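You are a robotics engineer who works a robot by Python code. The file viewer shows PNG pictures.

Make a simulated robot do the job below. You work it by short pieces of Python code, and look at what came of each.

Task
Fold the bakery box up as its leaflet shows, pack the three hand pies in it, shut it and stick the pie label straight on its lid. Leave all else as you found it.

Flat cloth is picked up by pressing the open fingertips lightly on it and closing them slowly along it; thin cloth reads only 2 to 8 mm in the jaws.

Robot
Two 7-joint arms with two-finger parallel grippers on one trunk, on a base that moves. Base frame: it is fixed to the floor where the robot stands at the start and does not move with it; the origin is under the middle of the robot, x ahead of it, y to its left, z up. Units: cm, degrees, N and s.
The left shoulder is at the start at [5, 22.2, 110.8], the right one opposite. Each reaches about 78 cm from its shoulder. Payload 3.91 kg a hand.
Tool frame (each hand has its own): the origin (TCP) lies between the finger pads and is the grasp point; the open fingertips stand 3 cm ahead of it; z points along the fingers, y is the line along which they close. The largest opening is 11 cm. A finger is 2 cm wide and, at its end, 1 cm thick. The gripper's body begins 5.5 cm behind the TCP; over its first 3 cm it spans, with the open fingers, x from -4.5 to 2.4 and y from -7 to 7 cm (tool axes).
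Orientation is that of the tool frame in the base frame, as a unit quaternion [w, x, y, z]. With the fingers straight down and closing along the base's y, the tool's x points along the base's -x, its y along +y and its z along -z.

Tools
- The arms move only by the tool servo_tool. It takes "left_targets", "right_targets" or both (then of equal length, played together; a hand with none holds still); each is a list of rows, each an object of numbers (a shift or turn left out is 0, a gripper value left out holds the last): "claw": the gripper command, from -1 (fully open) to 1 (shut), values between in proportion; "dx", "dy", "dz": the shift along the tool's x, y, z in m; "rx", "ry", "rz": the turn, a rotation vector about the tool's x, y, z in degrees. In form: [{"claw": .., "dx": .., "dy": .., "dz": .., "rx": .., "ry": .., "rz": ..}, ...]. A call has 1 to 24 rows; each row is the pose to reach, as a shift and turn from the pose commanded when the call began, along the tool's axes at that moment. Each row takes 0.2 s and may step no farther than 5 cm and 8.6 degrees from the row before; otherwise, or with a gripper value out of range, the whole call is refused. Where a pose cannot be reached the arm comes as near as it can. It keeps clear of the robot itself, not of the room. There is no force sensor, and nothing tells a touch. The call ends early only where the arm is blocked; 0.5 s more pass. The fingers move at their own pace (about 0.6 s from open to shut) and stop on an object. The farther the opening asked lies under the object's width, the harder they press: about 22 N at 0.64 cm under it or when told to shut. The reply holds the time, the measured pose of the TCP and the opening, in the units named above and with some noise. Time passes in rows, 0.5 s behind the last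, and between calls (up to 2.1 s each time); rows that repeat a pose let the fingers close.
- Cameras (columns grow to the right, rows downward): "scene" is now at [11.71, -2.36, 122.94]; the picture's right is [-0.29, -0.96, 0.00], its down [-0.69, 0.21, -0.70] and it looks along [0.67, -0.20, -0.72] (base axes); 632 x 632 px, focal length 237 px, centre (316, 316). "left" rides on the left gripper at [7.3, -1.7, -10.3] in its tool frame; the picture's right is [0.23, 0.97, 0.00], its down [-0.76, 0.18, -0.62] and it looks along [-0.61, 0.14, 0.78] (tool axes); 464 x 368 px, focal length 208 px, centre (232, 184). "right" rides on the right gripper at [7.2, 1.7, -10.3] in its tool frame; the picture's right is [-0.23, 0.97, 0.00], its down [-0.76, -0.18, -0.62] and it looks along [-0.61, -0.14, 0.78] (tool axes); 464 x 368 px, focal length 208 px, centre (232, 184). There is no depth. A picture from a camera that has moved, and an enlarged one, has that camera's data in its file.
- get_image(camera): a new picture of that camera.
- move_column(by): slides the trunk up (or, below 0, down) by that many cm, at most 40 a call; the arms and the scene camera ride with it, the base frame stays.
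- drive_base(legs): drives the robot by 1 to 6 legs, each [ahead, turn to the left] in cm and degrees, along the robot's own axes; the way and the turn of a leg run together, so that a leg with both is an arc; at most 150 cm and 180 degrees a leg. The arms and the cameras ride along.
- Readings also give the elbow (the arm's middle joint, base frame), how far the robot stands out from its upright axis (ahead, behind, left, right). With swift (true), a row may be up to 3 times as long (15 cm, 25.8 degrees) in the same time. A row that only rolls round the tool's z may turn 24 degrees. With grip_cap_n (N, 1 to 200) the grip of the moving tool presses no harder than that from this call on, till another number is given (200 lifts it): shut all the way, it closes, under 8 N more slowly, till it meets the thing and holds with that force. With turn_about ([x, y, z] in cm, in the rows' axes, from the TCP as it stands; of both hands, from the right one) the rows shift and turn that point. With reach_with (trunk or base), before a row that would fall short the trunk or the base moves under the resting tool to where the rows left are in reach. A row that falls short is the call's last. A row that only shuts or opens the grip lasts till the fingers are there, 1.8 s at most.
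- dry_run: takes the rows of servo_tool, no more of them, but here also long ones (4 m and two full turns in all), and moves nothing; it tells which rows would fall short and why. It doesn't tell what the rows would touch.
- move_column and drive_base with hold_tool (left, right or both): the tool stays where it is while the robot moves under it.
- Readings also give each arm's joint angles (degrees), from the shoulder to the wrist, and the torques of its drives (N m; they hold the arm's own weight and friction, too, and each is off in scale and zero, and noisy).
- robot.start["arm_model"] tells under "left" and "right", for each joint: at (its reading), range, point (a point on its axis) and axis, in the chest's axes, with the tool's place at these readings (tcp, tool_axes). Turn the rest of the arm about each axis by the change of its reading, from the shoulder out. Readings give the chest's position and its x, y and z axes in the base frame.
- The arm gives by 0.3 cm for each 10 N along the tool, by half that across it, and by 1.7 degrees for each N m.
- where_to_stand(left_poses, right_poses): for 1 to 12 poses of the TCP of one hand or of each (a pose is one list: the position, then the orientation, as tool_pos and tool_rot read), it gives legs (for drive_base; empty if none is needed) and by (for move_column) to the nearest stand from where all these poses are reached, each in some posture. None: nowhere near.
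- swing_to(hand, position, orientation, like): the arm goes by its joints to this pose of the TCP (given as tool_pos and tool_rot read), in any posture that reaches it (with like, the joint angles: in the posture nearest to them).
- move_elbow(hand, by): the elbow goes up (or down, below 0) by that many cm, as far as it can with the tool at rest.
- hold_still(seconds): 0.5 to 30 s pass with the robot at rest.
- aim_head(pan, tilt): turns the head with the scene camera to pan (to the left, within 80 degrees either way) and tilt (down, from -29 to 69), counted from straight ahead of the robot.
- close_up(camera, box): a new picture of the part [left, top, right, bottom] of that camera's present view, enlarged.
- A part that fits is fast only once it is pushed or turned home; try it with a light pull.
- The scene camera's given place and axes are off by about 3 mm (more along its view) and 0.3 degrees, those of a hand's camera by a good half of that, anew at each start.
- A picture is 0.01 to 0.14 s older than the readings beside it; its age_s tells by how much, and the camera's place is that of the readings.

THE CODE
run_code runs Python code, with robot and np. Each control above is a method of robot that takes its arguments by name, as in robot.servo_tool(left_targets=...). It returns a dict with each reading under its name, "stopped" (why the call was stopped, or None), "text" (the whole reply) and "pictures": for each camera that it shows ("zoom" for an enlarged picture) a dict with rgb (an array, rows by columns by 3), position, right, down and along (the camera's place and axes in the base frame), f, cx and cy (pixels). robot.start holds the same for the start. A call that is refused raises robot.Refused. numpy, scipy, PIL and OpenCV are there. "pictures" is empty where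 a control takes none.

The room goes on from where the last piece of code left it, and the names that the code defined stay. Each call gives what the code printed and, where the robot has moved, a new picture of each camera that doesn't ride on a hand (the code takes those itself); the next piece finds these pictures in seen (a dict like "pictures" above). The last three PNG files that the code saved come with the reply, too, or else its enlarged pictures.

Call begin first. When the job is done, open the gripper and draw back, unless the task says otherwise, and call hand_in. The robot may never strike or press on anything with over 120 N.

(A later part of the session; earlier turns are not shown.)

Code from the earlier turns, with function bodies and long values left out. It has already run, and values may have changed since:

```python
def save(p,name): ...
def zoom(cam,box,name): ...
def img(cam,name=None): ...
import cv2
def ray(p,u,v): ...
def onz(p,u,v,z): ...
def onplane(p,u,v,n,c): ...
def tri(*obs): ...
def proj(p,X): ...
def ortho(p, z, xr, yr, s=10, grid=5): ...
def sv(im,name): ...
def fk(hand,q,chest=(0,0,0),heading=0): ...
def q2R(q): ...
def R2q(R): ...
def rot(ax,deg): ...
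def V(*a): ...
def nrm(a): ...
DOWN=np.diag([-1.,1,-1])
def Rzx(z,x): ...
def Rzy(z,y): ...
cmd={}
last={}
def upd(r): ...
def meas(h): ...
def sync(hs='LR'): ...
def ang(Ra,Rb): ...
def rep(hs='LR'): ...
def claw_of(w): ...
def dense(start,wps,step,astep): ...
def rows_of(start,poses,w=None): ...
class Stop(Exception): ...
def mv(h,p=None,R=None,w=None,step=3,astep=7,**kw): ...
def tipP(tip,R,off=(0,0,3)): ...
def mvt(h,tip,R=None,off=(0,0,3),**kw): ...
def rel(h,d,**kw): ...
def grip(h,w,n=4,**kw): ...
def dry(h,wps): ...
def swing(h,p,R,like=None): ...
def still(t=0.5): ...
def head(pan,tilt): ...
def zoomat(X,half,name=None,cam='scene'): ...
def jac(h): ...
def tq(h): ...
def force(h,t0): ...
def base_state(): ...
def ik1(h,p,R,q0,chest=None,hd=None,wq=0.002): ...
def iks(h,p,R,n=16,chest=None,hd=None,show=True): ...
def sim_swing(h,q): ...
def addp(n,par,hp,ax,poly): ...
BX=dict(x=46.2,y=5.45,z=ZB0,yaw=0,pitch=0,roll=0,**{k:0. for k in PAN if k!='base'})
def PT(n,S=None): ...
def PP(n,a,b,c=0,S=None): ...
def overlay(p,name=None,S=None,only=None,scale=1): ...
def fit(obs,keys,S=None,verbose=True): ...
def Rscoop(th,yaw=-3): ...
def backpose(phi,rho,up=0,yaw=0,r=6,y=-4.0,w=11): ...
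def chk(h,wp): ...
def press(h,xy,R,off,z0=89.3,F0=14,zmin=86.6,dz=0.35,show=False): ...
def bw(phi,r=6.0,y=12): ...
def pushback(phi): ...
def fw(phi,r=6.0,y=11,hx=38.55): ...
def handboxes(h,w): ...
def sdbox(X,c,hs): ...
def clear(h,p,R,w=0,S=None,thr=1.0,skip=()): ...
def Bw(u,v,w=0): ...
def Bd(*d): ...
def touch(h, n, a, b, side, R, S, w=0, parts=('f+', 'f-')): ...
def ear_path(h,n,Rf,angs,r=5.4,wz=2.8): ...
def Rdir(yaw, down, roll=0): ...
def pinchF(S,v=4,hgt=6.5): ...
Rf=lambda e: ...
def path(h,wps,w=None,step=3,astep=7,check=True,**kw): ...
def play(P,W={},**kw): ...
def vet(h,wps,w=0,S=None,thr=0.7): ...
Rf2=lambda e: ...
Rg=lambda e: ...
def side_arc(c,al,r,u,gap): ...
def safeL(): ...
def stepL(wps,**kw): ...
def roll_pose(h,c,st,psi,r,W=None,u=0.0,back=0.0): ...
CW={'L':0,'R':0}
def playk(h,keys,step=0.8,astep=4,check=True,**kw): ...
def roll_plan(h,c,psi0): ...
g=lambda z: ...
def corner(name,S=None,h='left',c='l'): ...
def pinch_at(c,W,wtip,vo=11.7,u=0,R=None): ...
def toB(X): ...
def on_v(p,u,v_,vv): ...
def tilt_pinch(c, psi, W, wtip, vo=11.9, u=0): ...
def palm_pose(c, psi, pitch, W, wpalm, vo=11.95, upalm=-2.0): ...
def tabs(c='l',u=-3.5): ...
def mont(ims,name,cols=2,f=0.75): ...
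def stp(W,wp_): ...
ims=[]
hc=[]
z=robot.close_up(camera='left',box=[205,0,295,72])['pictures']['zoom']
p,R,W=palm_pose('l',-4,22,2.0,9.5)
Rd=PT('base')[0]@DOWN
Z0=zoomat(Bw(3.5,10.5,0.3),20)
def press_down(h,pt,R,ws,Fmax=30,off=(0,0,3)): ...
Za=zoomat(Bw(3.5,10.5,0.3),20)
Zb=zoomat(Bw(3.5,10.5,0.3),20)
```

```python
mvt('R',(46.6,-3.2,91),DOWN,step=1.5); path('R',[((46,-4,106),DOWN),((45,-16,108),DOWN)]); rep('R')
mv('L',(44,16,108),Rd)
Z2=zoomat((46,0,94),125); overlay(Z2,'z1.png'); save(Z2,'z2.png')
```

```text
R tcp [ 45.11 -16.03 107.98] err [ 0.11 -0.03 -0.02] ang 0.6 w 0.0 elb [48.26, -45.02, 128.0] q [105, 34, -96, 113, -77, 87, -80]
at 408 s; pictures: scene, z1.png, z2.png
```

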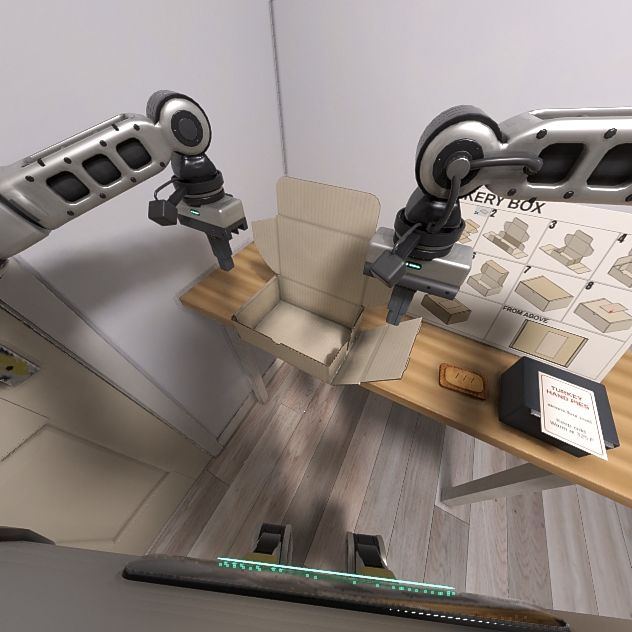

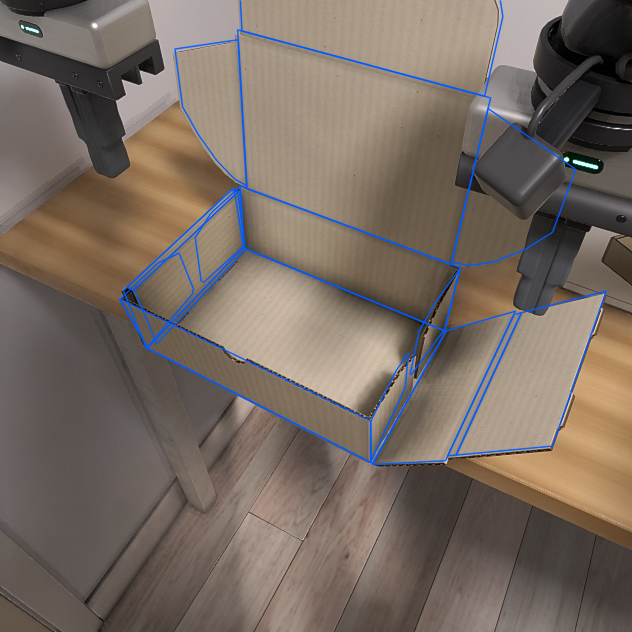

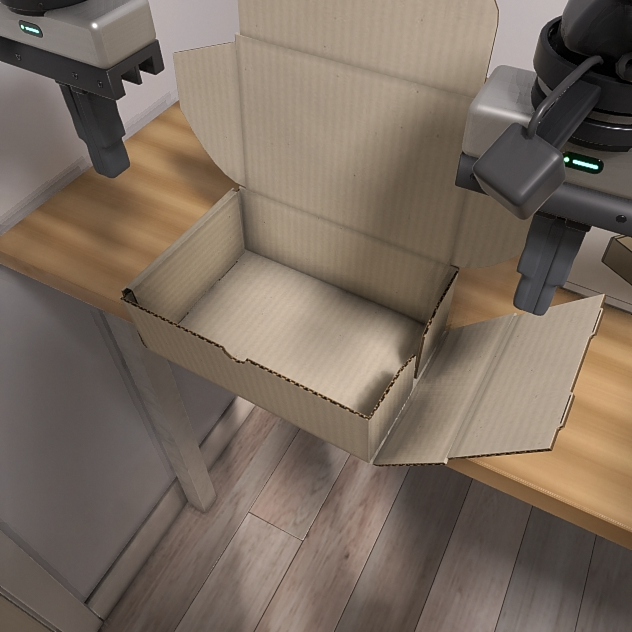

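```python
BX.update(F=85,B=85,eFr=91,eBr=91,Sr=48.5); Rd=PT('base')[0]@DOWN
path('L',[(Bw(0,4.5,15),Rd),(Bw(0,4.5,5),Rd)]); tL=press('L',Bw(0,4.5)[:2],Rd,(0,0,3),F0=11)
def roll_plan2(h,c,psi0):
    W0=6.9
    L=[((43,0,0),psi0,5.6,0),((49,0,0),psi0,5.6,0),((58,2,2),psi0,5.5,0),((66,5,5),psi0+4,5.4,2.3),((73,9,8),psi0+8,5.4,4.6),((79,13,12),13,5.4,W0),((84,18,16),16,5.4,W0),((88,25,22),18,5.4,W0),((90,35,30),18,5.4,W0),((90,45,33),15,5.4,W0),((90,55,35),10,5.4,6.6)]
    return [roll_pose(h,c,*a) for a in L]+[roll_pose(h,c,(90,63,40),4,5.4,None,back=-0.1),roll_pose(h,c,(90,70,45),0,5.4,None,back=-0.25)]
PR=roll_plan2('R','r',4)
for p,R,W,S in PR: print((S['Sr'],S['Pr'],S['Ir']),p,'W %.2f'%W,[a for a in clear('R',p,R,W,S,thr=0.6) if not(a[0][0]=='f' and a[1] in('Ir','Sr','Pr'))])
p0,R0=PR[0][:2]; wps=[(V(p0[0],p0[1]-0.3,106.5),R0),(p0+V(0,-0.3,2),R0)]
print(vet('R',wps,thr=0.3)); CW['R']=0
path('R',wps,step=2)
playk('R',PR[1:9],grip_cap_n=200); rep()
Z1=zoomat((46,-8,96),85); overlay(Z1,'z1.png',PR[8][3]); overlay(img('right'),'z2.png',PR[8][3],scale=2);
```

```text
press z 87.35 err [ 0.09 -0.13  0.91] F [  3.8   -0.72 -15.71]
(43, 0, 0) [ 45.73 -23.29  98.54] W 0.00 []
(49, 0, 0) [ 45.78 -22.07 100.21] W 0.00 []
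(58, 2, 2) [ 45.9  -19.53 102.64] W 0.00 []
(66, 5, 5) [ 45.98 -17.81 104.15] W 2.30 []
(73, 9, 8) [ 46.06 -16.08 104.66] W 4.60 []
(79, 13, 12) [ 46.11 -14.94 104.58] W 6.90 []
(84, 18, 16) [ 46.2  -12.8  104.07] W 6.90 []
(88, 25, 22) [ 46.3  -10.62 102.98] W 6.90 []
(90, 35, 30) [ 46.38  -8.93 101.35] W 6.90 []
(90, 45, 33) [ 46.41  -8.28 100.37] W 6.90 []
(90, 55, 35) [46.44 -7.67 99.62] W 6.60 []
(90, 63, 40) [46.47 -6.98 98.82] W 5.79 [('f-', 'eFr', 0.5), ('f-', 'eBr', 0.5)]
(90, 70, 45) [46.48 -6.8  97.93] W 5.42 [('f-', 'eFr', 0.0), ('f-', 'eBr', 0.0)]
True
L tcp [47.2   6.78 91.26] err [ 0.1  -0.14  0.91] ang 0.1 w 0.0 elb [22.27, 21.83, 112.3] q [69, 27, -81, 84, 72, -87, 32]
R tcp [ 46.43  -9.11 101.4 ] err [ 0.05 -0.18  0.05] ang 0.7 w 6.9 elb [49.02, -43.17, 123.1] q [92, 32, -98, 109, -93, 66, -77]
at 420 s; pictures: scene, z1.png, z2.png
```

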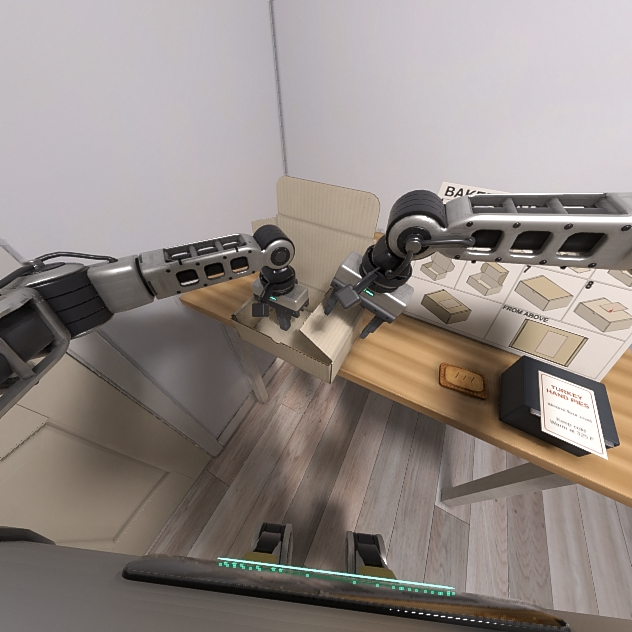

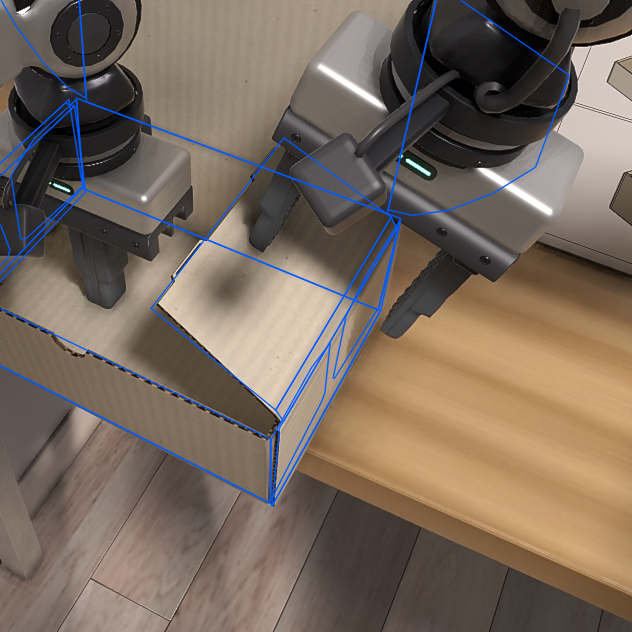

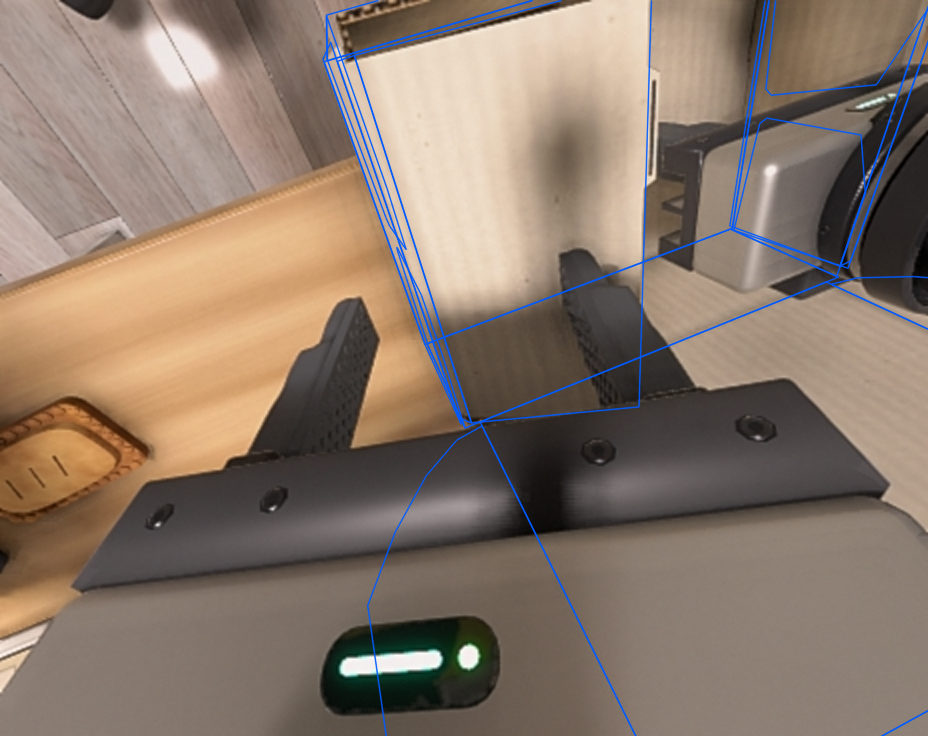

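```python
K=[roll_pose('R','r',*a) for a in [((90,45,33),20,5.4,6.9),((90,55,35),20,5.4,6.7)]]+[roll_pose('R','r',(90,63,38),20,5.4,None,back=-0.1),roll_pose('R','r',(90,68,42),16,5.3,None,back=-0.2),roll_pose('R','r',(90,70,45),8,5.3,None,back=-0.3),roll_pose('R','r',(90,70,47),0,5.3,None,back=-0.3)]
print([round(k[2],2) for k in K])
playk('R',K,step=0.6); rep('R')
sv(corner('',h='right',c='r'),'z1.png'); Z1=zoomat((46,-8,94),65); overlay(Z1,'z2.png',K[-1][3],only=['F','Sr','Pr','Ir']); img('right','z3.png');
```

```text
[6.9, 6.7, 6.22, 5.76, 5.34, 5.2]
R tcp [46.44 -6.91 97.89] err [-0.03 -0.05  0.12] ang 0.1 w 5.15 elb [48.63, -34.65, 122.21] q [92, 16, -102, 93, -88, 79, -79]
at 422 s; pictures: scene, z1.png, z2.png, z3.png
```

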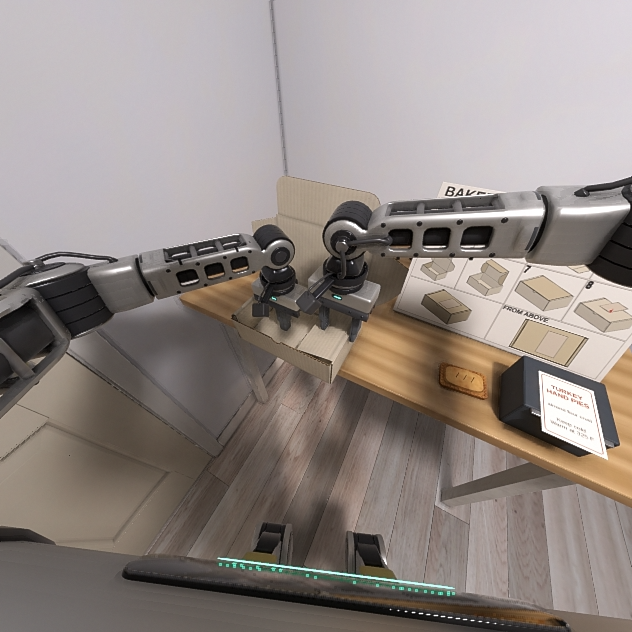

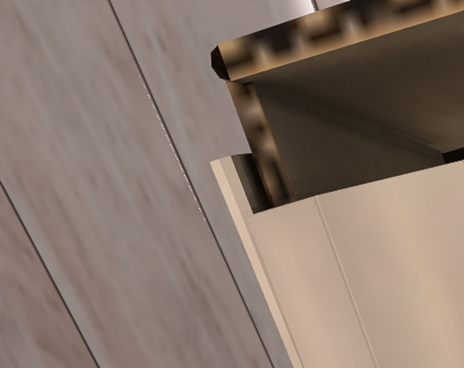

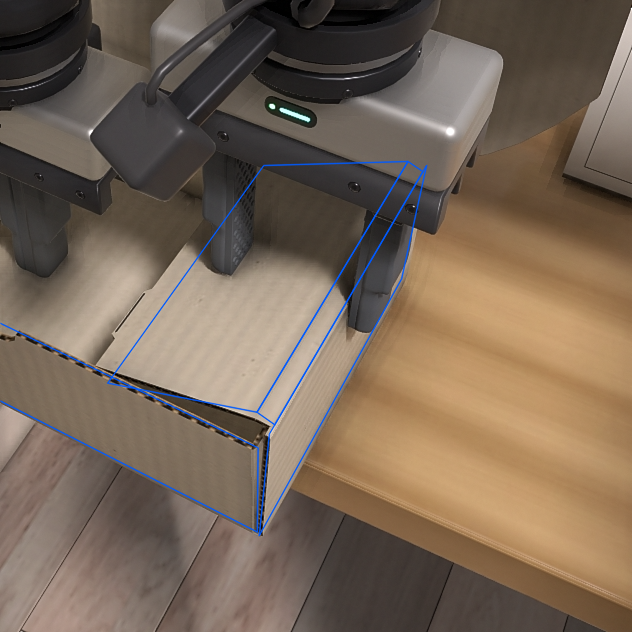

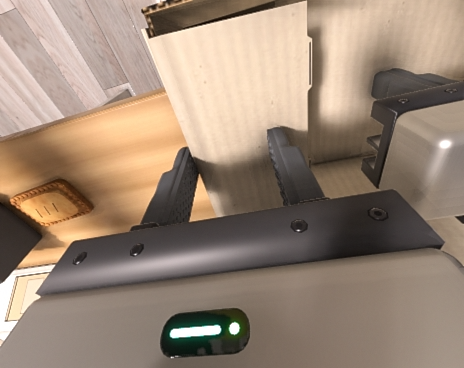

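```python
tR=tq('R'); ims=[]
for st,r in [((90,76,49),5.3),((90,82,53),5.3),((90,86,59),5.3),((90,88,67),5.3),((90,90,73),5.3)]:
    K=roll_pose('R','r',st,0,r,None,back=-0.3); playk('R',[K],step=0.5)
    e=meas('R')[0]-cmd['R'][0]; print(st,'err',e,'W %.2f'%K[2],last['right_gripper_width'],force('R',tR))
    if e[2]>0.8 or last['right_gripper_width']-K[2]>0.55: break
print(toB(cmd['R'][0])); sv(corner('',h='right',c='r'),'z1.png'); img('right','z2.png');
```

```text
(90, 76, 49) err [0.03 0.03 0.24] W 4.95 5.03 [-0.59  0.43 -1.76]
(90, 82, 53) err [0.03 0.08 0.29] W 4.51 4.54 [-0.33 -0.3  -2.51]
(90, 86, 59) err [ 0.   -0.09  0.24] W 3.91 3.85 [-0.25  0.19 -2.56]
(90, 88, 67) err [-0.07  0.06  0.2 ] W 3.17 3.29 [-0.8   1.87 -2.38]
(90, 90, 73) err [-0.08  0.02  0.14] W 2.55 2.44 [-2.47 -1.48  1.66]
[ -0.   -10.63   6.35]
at 427 s; pictures: scene, z1.png, z2.png
```

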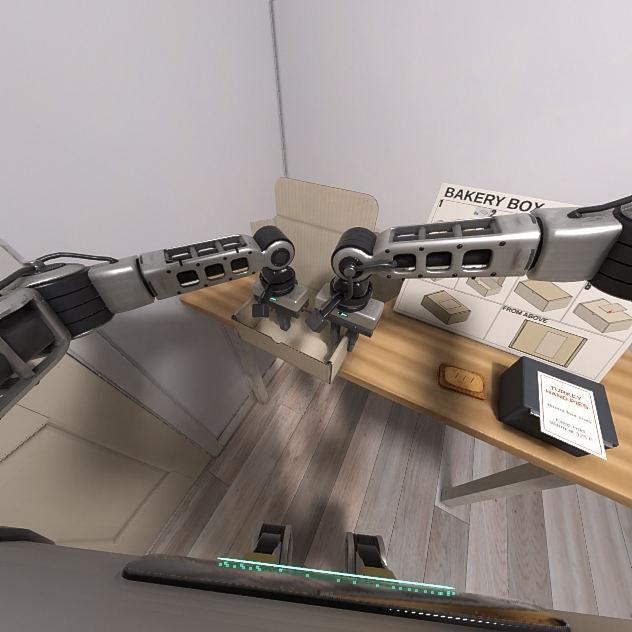

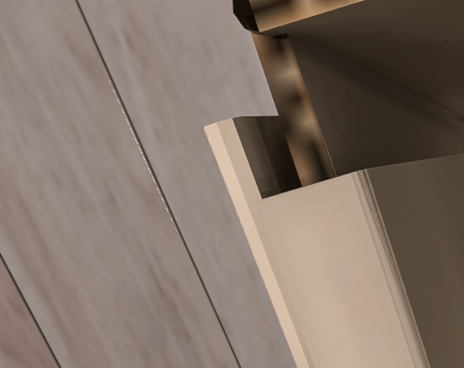

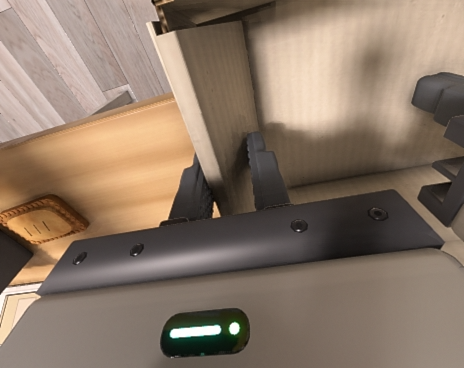

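```python
def hz(cam,X,half=45,gain=1.0):
    p=img(cam); u,v=proj(p,X); hh=half*368/464
    b=[int(np.clip(u-half,0,464-2*half)),int(np.clip(v-hh,0,368-2*hh))]; b+=[b[0]+2*half,int(b[1]+2*hh)]
    z=robot.close_up(camera=cam,box=b)['pictures']['zoom']; z['rgb']=np.clip(np.asarray(z['rgb']).astype(float)*gain,0,255); return z
ims=[]
for W in (2.1,1.7,1.3,0.9):
    playk('R',[tilt_pinch('r',-4,W,2.8,vo=11.95)]); print(W,meas('R')[0]-cmd['R'][0],last['right_gripper_width'],force('R',tR))
    ims.append(hz('right',Bw(-4,-11,0),50)['rgb'])
mont(ims,'z1.png',2,1); img('left','z2.png');
```

```text
2.1 [-0.07  0.4   0.63] 2.39 [-0.62 -5.99 -7.04]
1.7 [0.06 0.46 0.64] 2.2 [-3.86 -9.26 -7.37]
1.3 [-0.01  0.55  0.69] 2.07 [ -2.93 -11.08  -7.19]
0.9 [-0.04  0.68  0.54] 2.04 [ -2.81 -12.87  -8.57]
at 430 s; pictures: scene, z1.png, z2.png
```

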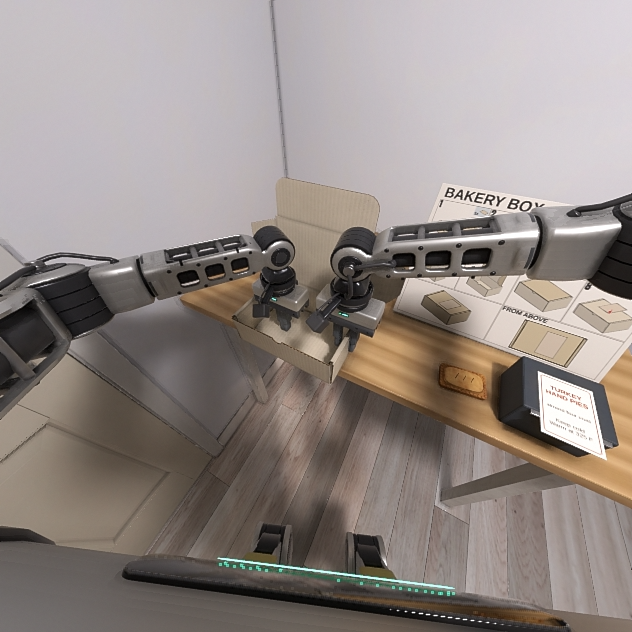

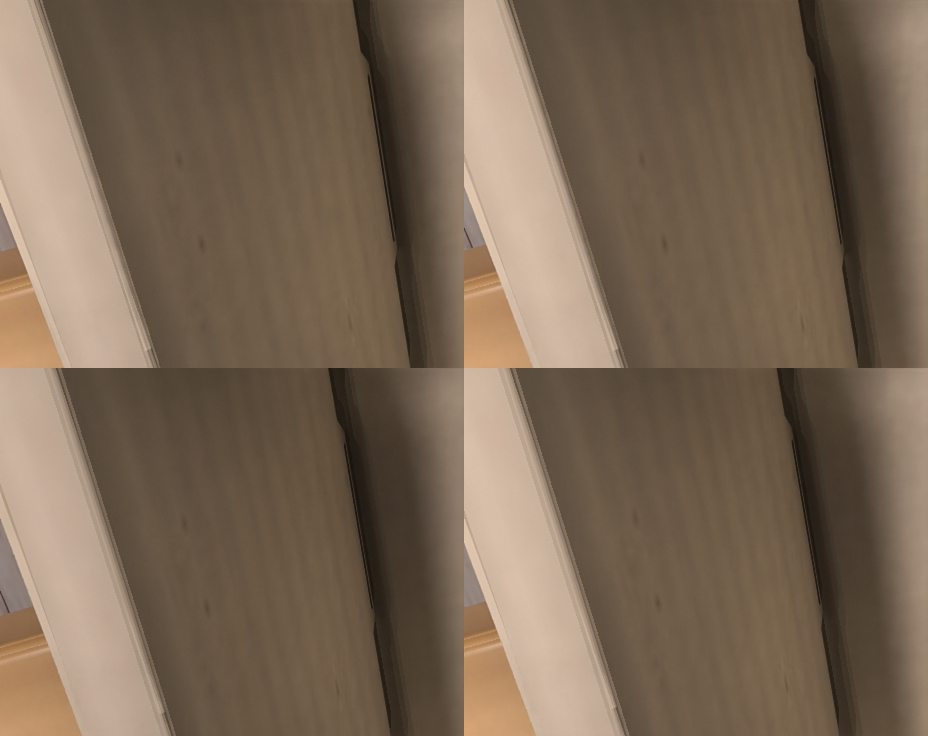

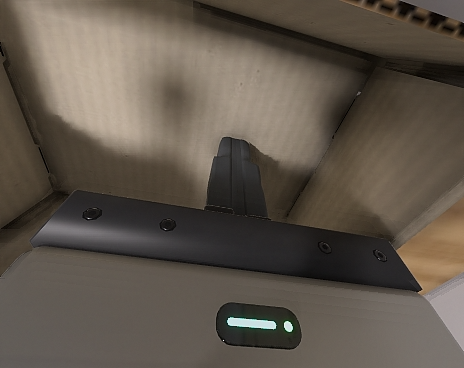

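```python
playk('R',[tilt_pinch('r',-4,2.7,3.0,vo=12.0)]); playk('R',[tilt_pinch('r',-4,3.1,1.6,vo=12.15)]); print(meas('R')[0]-cmd['R'][0],last['right_gripper_width'],force('R',tR)); tR=tq('R')
ims=[]
for W,wt in ((2.4,1.6),(1.9,1.75),(1.4,1.9),(0.9,2.05)):
    playk('R',[tilt_pinch('r',-4,W,wt,vo=11.9)]); print(W,meas('R')[0]-cmd['R'][0],last['right_gripper_width'],force('R',tR))
    ims.append(hz('right',Bw(-4,-11,0),50,1.4)['rgb'])
mont(ims,'z1.png',2,1); rep()
```

```text
[-0.03  0.13  0.06] 3.18 [-0.06 -2.84  0.59]
2.4 [-0.01  0.21  0.09] 2.67 [-0.97 -2.11 -0.99]
1.9 [ 0.04  0.3  -0.02] 2.24 [-1.51 -2.4   2.  ]
1.4 [-0.03  0.27 -0.03] 1.78 [-1.35 -4.3   3.2 ]
0.9 [ 0.04  0.06 -0.15] 1.14 [-1.47 -0.92  4.01]
L tcp [47.32  6.85 91.33] err [ 0.22 -0.07  0.98] ang 0.3 w 0.0 elb [22.65, 21.58, 112.58] q [69, 27, -81, 84, 71, -87, 32]
R tcp [46.41 -9.17 93.19] err [ 0.04  0.06 -0.15] ang 1.0 w 1.14 elb [49.01, -35.59, 120.47] q [88, 16, -107, 93, -92, 76, -79]
at 436 s; pictures: scene, z1.png
```

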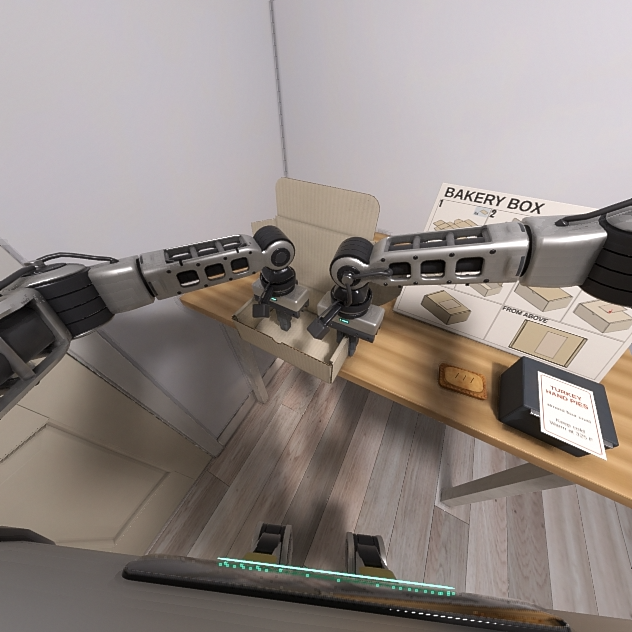

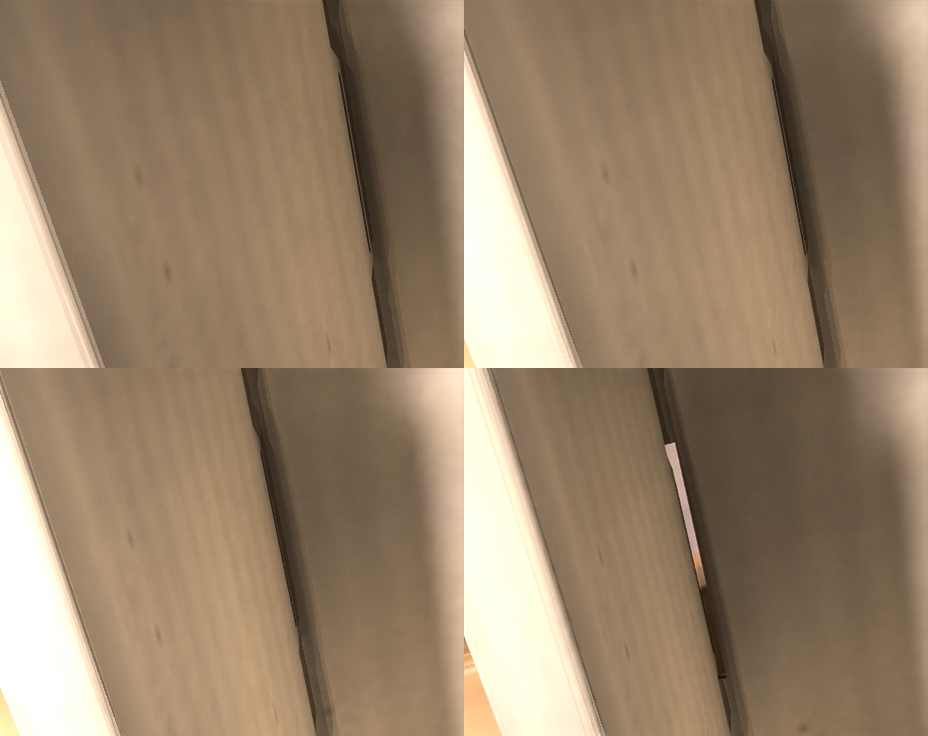

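```python
playk('R',[tilt_pinch('r',-4,1.4,1.9,vo=11.95)]); playk('R',[tilt_pinch('r',-2,2.2,1.9,vo=12.5)]); rep('R')
a=hz('right',Bw(-4,-11,0),50,1.4)['rgb']; sv(a,'z1.png'); img('right','z2.png'); 
```

```text
R tcp [46.37 -8.92 93.09] err [-0.    0.15 -0.12] ang 0.4 w 2.21 elb [48.71, -35.74, 120.57] q [88, 17, -106, 93, -92, 75, -78]
at 437 s; pictures: scene, z1.png, z2.png
```

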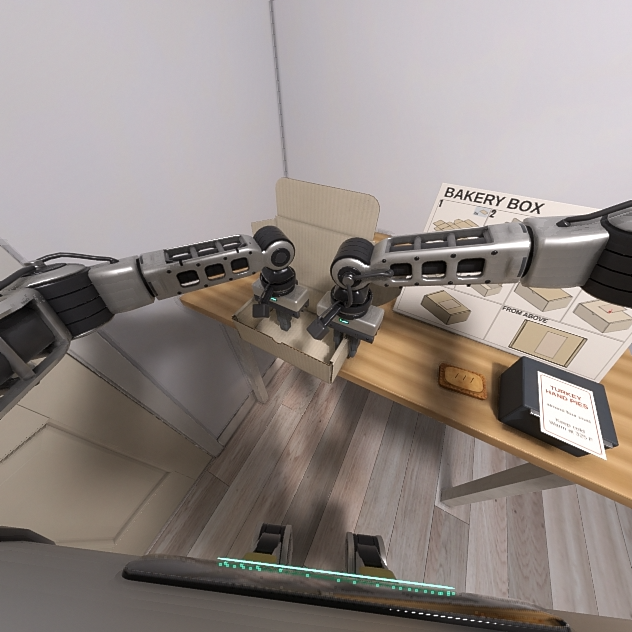

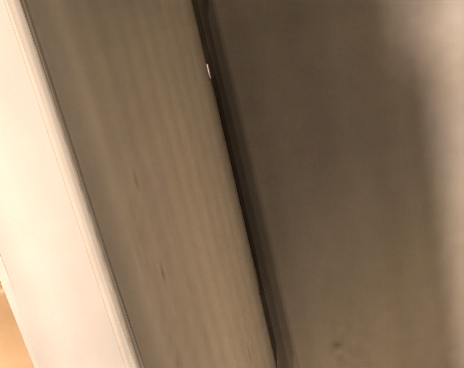

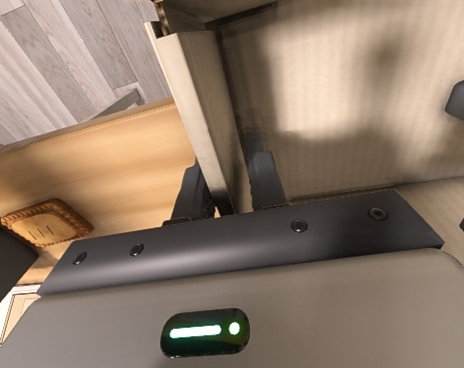

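```python
playk('R',[(cmd['R'][0],cmd['R'][1],3.2)]); playk('R',[(Bw(0,-11.4,14),Rd,3.2)],step=1.5); playk('R',[(Bw(0,-11.3,13.5),Rd,0)]); 
press_down('R',Bw(0,-11.3,0),Rd,[9.4,8.4,8.0,7.6,7.2,6.8,6.5])
mvt('R',Bw(0,-11.3,12),Rd,step=1.5); mv('R',(45,-22,108),DOWN)
BX.update(Sr=90,Pr=90,Ir=90,Pl=90,Il=90,eFr=90,eBr=90)
mvt('L',Bw(0,4.5,2),Rd,step=1); mv('L',Bw(1,1,15),Rd); rep()
a=hz('left',Bw(0,-11,0),70,1.5); b=hz('left',Bw(0,11,0),70,1.5); mont([a['rgb'],b['rgb']],'z1.png',2,1); img('left','z2.png')
Z2=zoomat((46,2,94),100); overlay(Z2,'z3.png');
```

```text
cmd 8.4 tip [ 0.08 -0.04  8.54] F [-0.54  0.07 -1.27]
cmd 8.0 tip [0.06 0.04 8.03] F [-0.5   2.2  -2.34]
cmd 7.6 tip [ 0.02 -0.01  8.05] F [ 0.42  2.98 -9.5 ]
cmd 7.2 tip [0.08 0.07 8.09] F [ -0.58   0.09 -13.35]
cmd 6.8 tip [0.09 0.08 8.04] F [  0.71   4.36 -23.76]
cmd 6.5 tip [0.02 0.11 7.76] F [  1.14   6.31 -30.5 ]
L tcp [ 48.38   3.42 103.23] err [ 0.44  0.04 -0.04] ang 0.2 w 0.0 elb [25.54, 20.33, 117.28] q [79, 22, -74, 87, 79, -101, 38]
R tcp [ 45.36 -21.8  107.93] err [ 0.36  0.2  -0.07] ang 0.3 w 0.0 elb [46.99, -50.45, 127.41] q [104, 45, -96, 121, -79, 88, -83]
at 450 s; pictures: scene, z1.png, z2.png, z3.png
```

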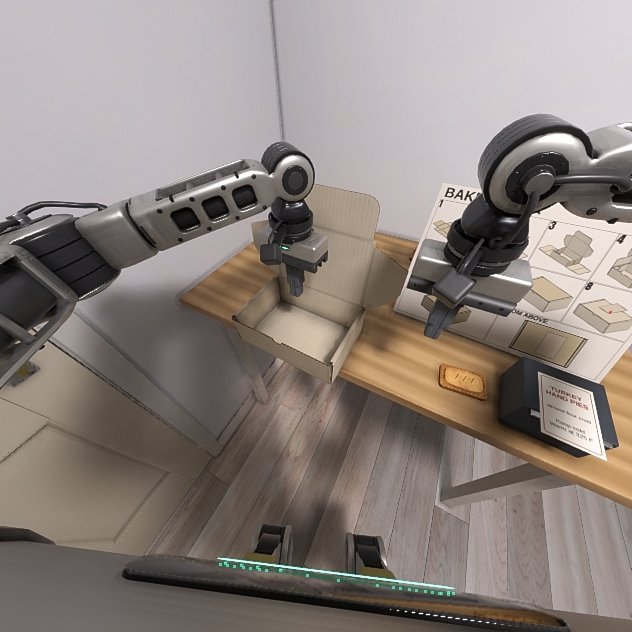

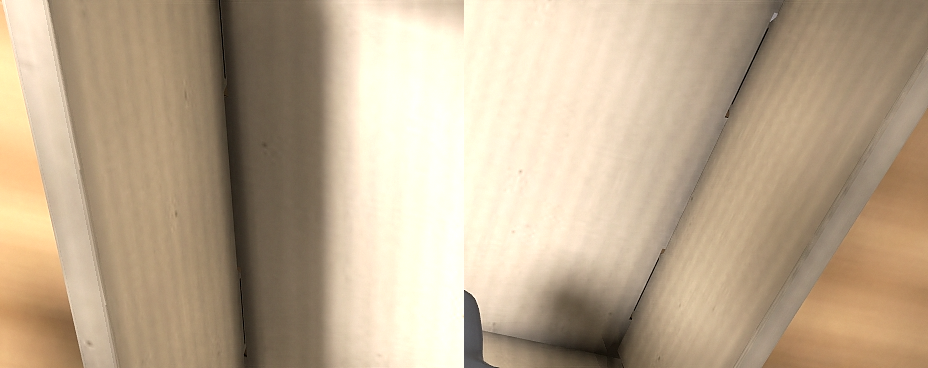

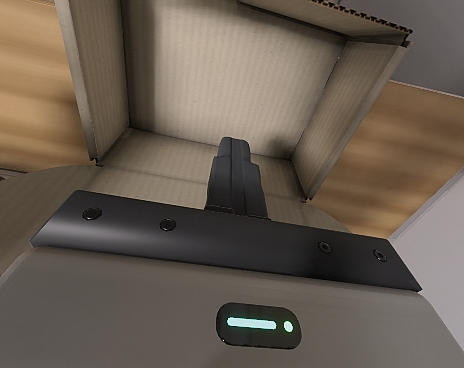

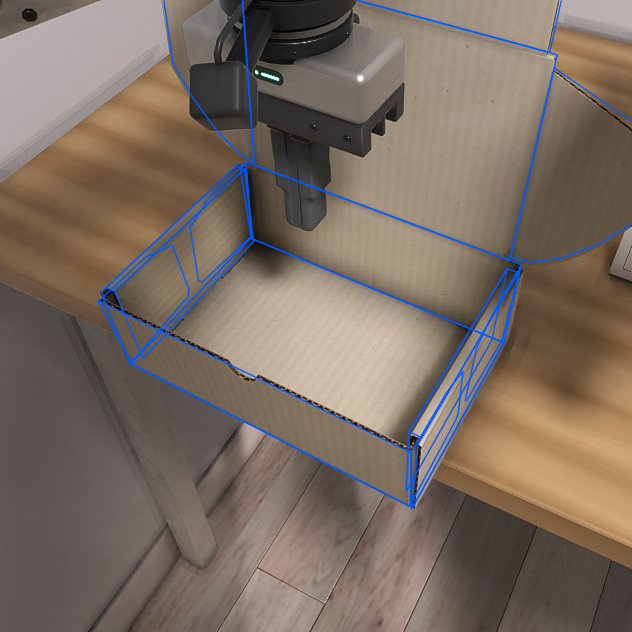

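```python
mv('L',(40,8,110),Rd); still(); sync(); rep()
mv('R',(48,-35,120),DOWN); rep('R')
Rlook=Rdir(0,50,180)
wps=[((52,-38,126),rot('z',60)@DOWN),((55,-38,126),rot('z',120)@DOWN),((58,-38,126),rot('z',179)@DOWN),((72,-39,128),Rlook),((83,-40,125),Rlook)]
wps2=[((52,-38,126),rot('z',-60)@DOWN),((55,-38,126),rot('z',-120)@DOWN),((58,-38,126),rot('z',-179)@DOWN),((72,-39,128),Rlook),((83,-40,125),Rlook)]
chk('R',wps); chk('R',wps2)
```

```text
L tcp [ 40.07   7.99 110.  ] err [0. 0. 0.] ang 0.0 w 0.0 elb [18.55, 26.63, 122.66] q [89, 40, -76, 106, 93, -103, 42]
R tcp [ 45.36 -21.82 107.92] err [0. 0. 0.] ang 0.0 w 0.0 elb [46.94, -50.55, 127.89] q [104, 45, -97, 122, -80, 88, -83]
R tcp [ 48.01 -35.17 120.21] err [ 0.01 -0.17  0.21] ang 0.4 w 0.0 elb [39.97, -61.03, 128.6] q [117, 68, -86, 118, -66, 110, -103]
right hand would fall short: row 1, 2, 3, 4 (row 1: joint 6, 7 at its end (1 is at the shoulder); short by 0.4 cm and 3.0 degrees; another posture of the arm reaches the last pose; with reach_with the robot looks for a place from which the rows are in reach)
[ 134.   65.  -99.  106.  -64.  113. -170.] 1.52 elb [ 39. -61. 132.] wrist [ 51. -38. 145.] cam [ 47. -43. 136.]
[ 114.   61.  -74.  122.  -71.  113. -170.] 16.88 elb [ 42. -58. 130.] wrist [ 44. -32. 142.] cam [ 57. -45. 136.]
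[ 157.   24. -145.  142. -115.   70. -170.] 28.96 elb [ 35. -46. 147.] wrist [ 36. -25. 127.] cam [ 65. -40. 136.]
[ 136.   47. -145.  113. -162.   65. -170.] 27.37 elb [ 42. -54. 137.] wrist [ 54. -30. 125.] cam [ 71. -41. 141.]
[ 104.   35. -145.    4. -162.  -74. -170.] 20.05 elb [ 49. -46. 127.] wrist [ 76. -53. 132.] cam [ 82. -42. 138.]
every row is in reach
[ 137.   64. -104.  103.  -63.  113.  -57.] 0.0 elb [ 39. -61. 133.] wrist [ 52. -38. 145.] cam [ 50. -31. 136.]
[ 140.   61. -111.   96.  -64.  110.   -3.] 0.0 elb [ 39. -60. 134.] wrist [ 55. -38. 145.] cam [ 60. -33. 136.]
[ 142.   57. -118.   89.  -64.  107.   50.] 0.0 elb [ 39. -58. 136.] wrist [ 58. -38. 145.] cam [ 65. -40. 136.]
[ 139.   58. -120.   88.  -95.   76.   48.] 0.0 elb [ 40. -58. 135.] wrist [ 60. -39. 143.] cam [ 71. -41. 141.]
[ 122.   45. -117.   54.  -89.   65.   30.] 0.0 elb [ 45. -51. 134.] wrist [ 71. -40. 140.] cam [ 82. -42. 138.]
at 454 s; pictures: scene
```

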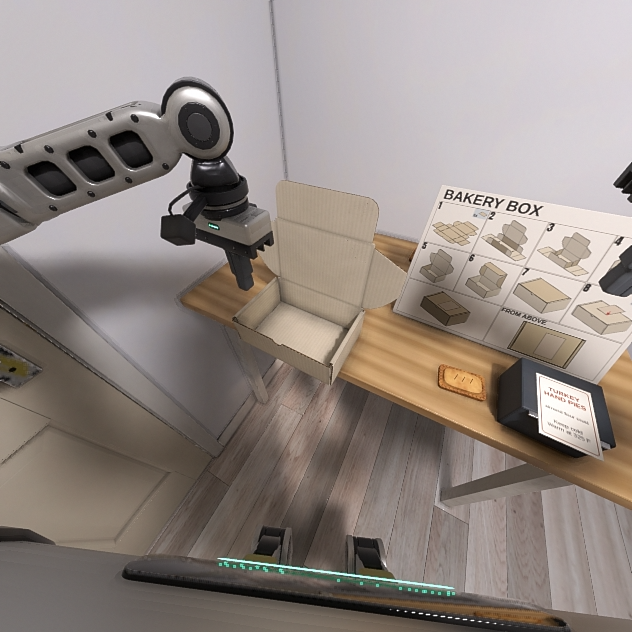

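```python
path('R',wps2,w=11,step=4,astep=8); CW['R']=11; rep('R')
PA=img('right'); sv(cv2.resize(np.asarray(PA['rgb']).astype('uint8'),None,fx=2,fy=2,interpolation=cv2.INTER_CUBIC),'z1.png'); sv(ortho(PA,89.5,(70,110),(-70,0),12),'z2.png')
```

```text
R tcp [ 82.79 -39.84 125.06] err [-0.21  0.16  0.06] ang 0.3 w 11.02 elb [44.91, -51.29, 133.29] q [121, 45, -115, 54, -90, 66, 30]
at 461 s; pictures: scene, z1.png, z2.png
```

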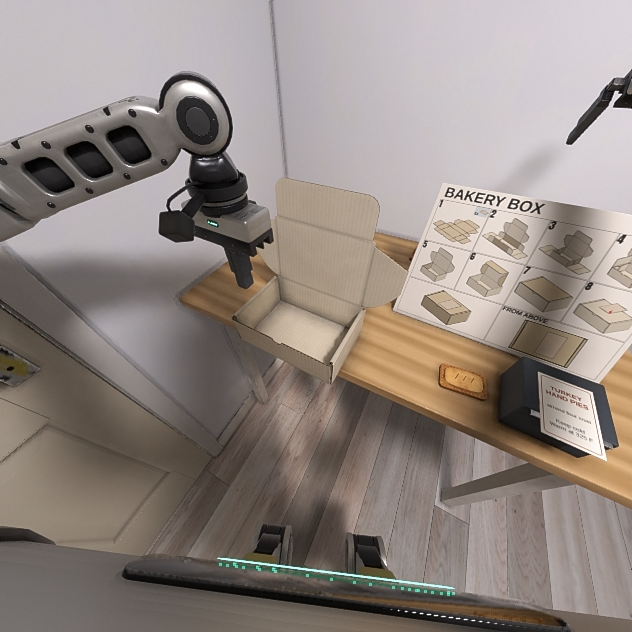

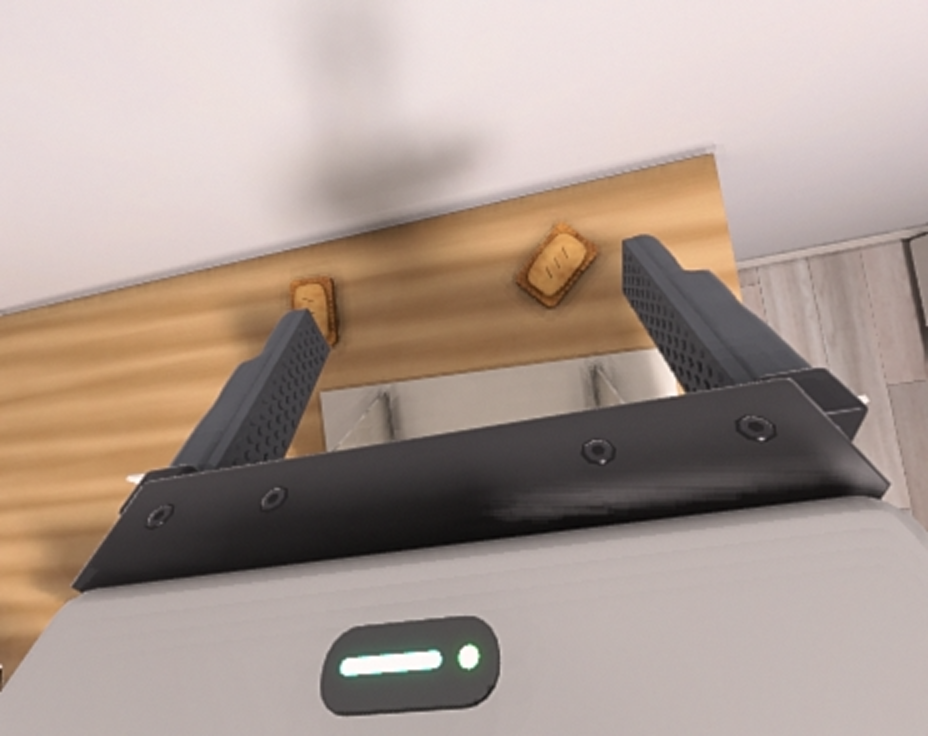

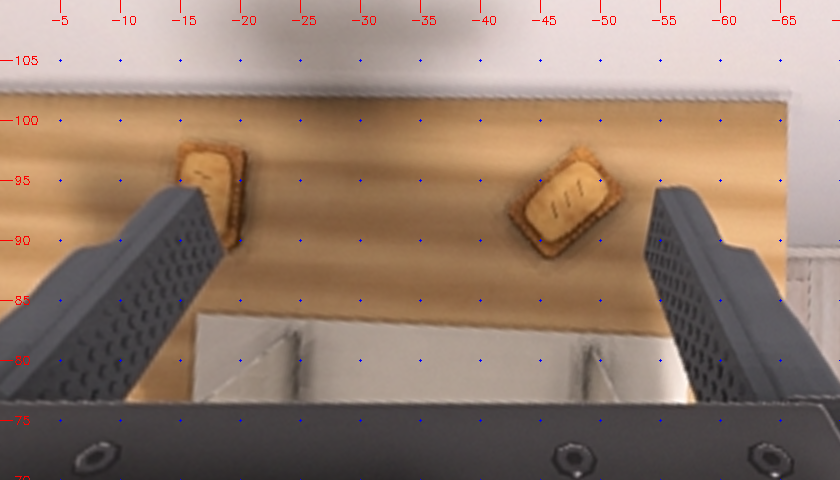

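```python
path('R',wps2[-2::-1]+[((50,-35,118),DOWN)],step=4,astep=8); rep('R')
Rpush=rot('y',-14)@DOWN
y0=2.1
wps=[(tipP((35.5,y0,101),Rpush),Rpush),(tipP((36.3,y0,90),Rpush),Rpush)]
print(vet('L',wps,w=11)); path('L',wps[:1],w=11); CW['L']=11; safeL(); path('L',wps[1:],step=2); safeL()
mvt('L',(42.3,y0,90),Rpush,step=0.7); rep('L')
path('L',[(tipP((39.5,y0,90.5),Rpush),Rpush),(tipP((38,y0+3,104),Rpush),Rpush)])
BX.update(x=51.3,y=2.4,yaw=0)
Z2=zoomat((51,0,94),115); overlay(Z2,'z1.png');
```

```text
R tcp [ 49.88 -35.23 117.93] err [-0.12 -0.23 -0.07] ang 0.0 w 11.02 elb [39.47, -61.28, 129.39] q [125, 68, -100, 117, -68, 104, -108]
True
L tcp [41.67  2.12 92.97] err [0.1  0.02 0.06] ang 0.2 w 11.01 elb [19.19, 24.91, 113.7] q [70, 36, -89, 113, 60, -79, 57]
at 476 s; pictures: scene, z1.png
```

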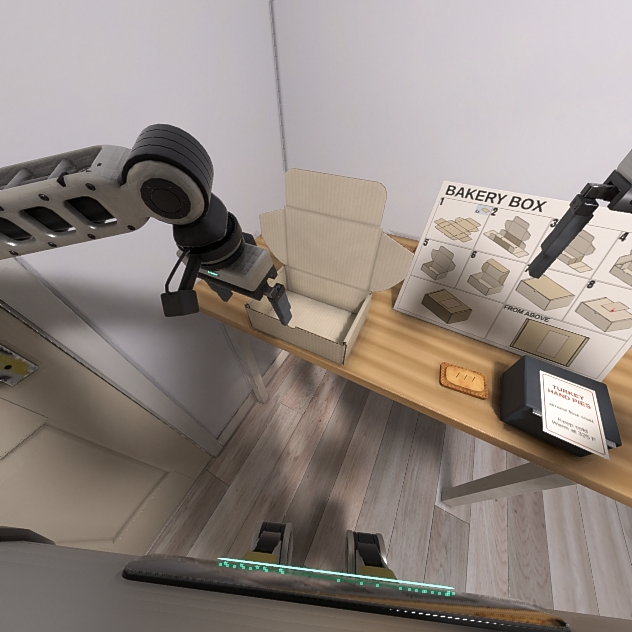

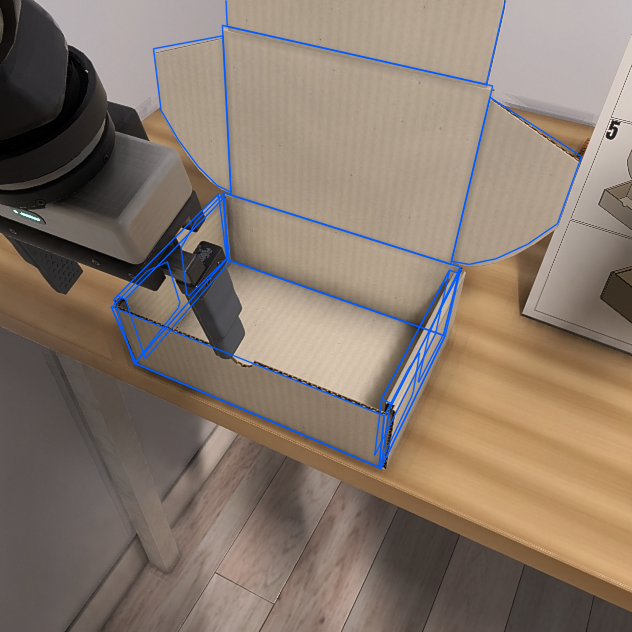

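```python
mv('R',(51,-31,106),DOWN); rep('R')
Zp=zoomat((51,-33,89),30,'z1.png'); Hp=hz('right',V(51,-33,89),75); save(Hp,'z2.png')
sv(np.hstack([ortho(Zp,89.2,(44,59),(-41,-25),30,2),ortho(Hp,89.2,(44,59),(-41,-25),30,2)]),'z3.png')
```

```text
R tcp [ 50.75 -31.2  106.05] err [-0.25 -0.2   0.05] ang 0.2 w 11.02 elb [42.28, -58.63, 126.95] q [112, 63, -109, 120, -81, 86, -103]
at 478 s; pictures: scene, z1.png, z2.png, z3.png
```

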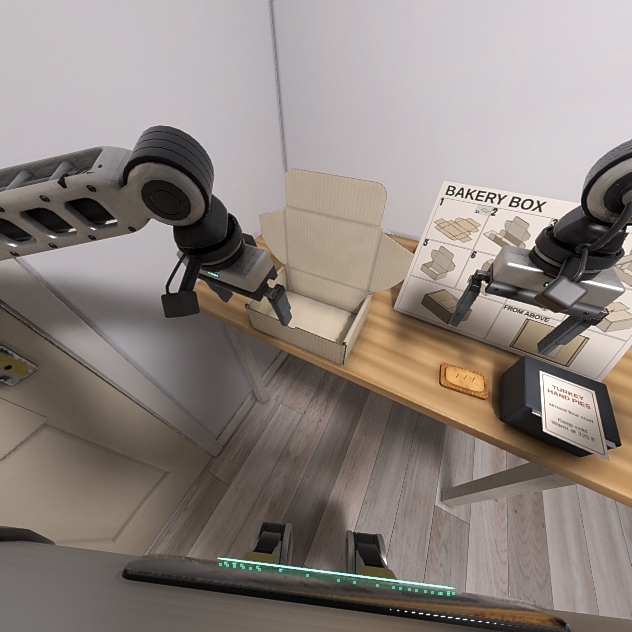

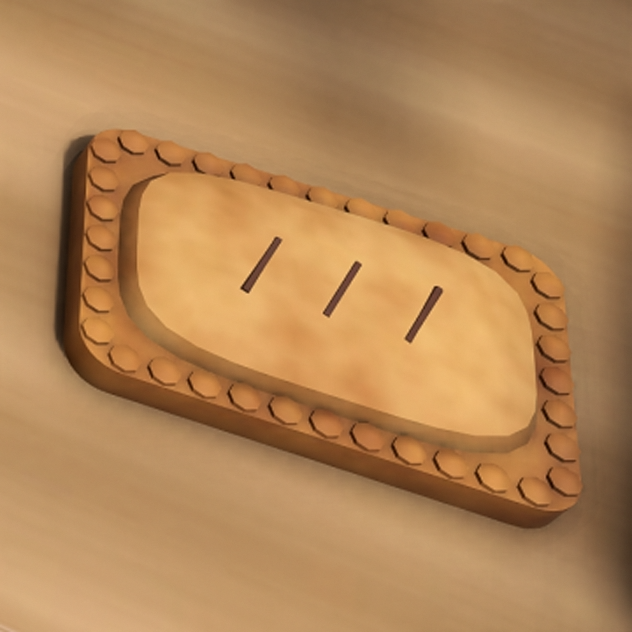

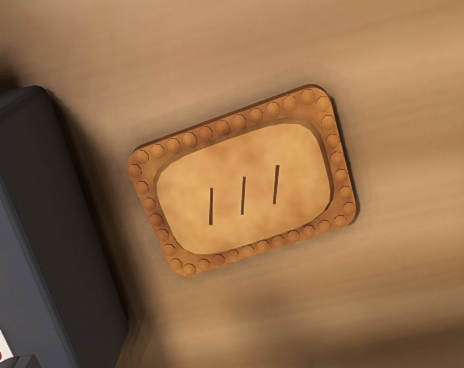

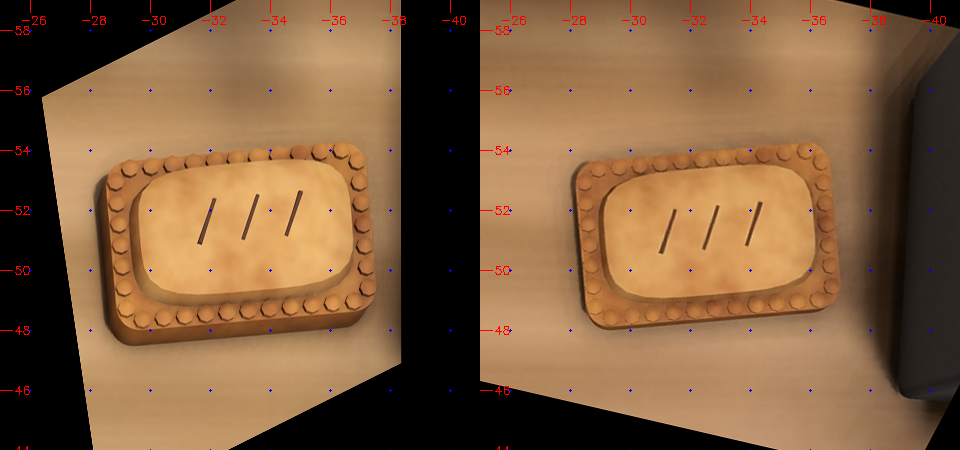

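```python
Rp=rot('z',-90+4.5)@DOWN
mv('R',(51.15,-32.6,102),Rp,w=8); CW['R']=8; mvt('R',(51.15,-32.6,92),Rp,step=2); rep('R')
e=meas('R')[0]-cmd['R'][0]
mvt('R',V(51.15,-32.6,88.2)-V(e[0],e[1],0),Rp,step=1); rep('R'); img('right','z1.png')
grip('R',0,6,grip_cap_n=6); CW['R']=0; still(0.6); rep('R')
rel('R',(0,0,4),step=1); rep('R'); img('right','z2.png'); zoomat((51,-33,92),45,'z3.png');
```

```text
R tcp [ 50.9  -32.88  95.2 ] err [-0.25 -0.28  0.2 ] ang 0.3 w 8.0 elb [42.88, -58.91, 123.31] q [100, 64, -117, 119, -95, 72, -18]
R tcp [ 51.11 -32.6   91.19] err [-0.29 -0.28 -0.01] ang 0.3 w 8.0 elb [43.97, -57.46, 122.75] q [94, 61, -119, 115, -100, 66, -17]
R tcp [ 51.09 -32.62  91.19] err [-0.31 -0.3  -0.01] ang 0.3 w 5.55 elb [43.97, -57.46, 122.75] q [94, 61, -119, 115, -100, 66, -17]
R tcp [ 51.03 -32.71  95.28] err [-0.37 -0.39  0.08] ang 0.3 w 5.55 elb [42.91, -58.99, 123.94] q [98, 63, -116, 118, -96, 71, -18]
at 488 s; pictures: scene, z1.png, z2.png, z3.png
```

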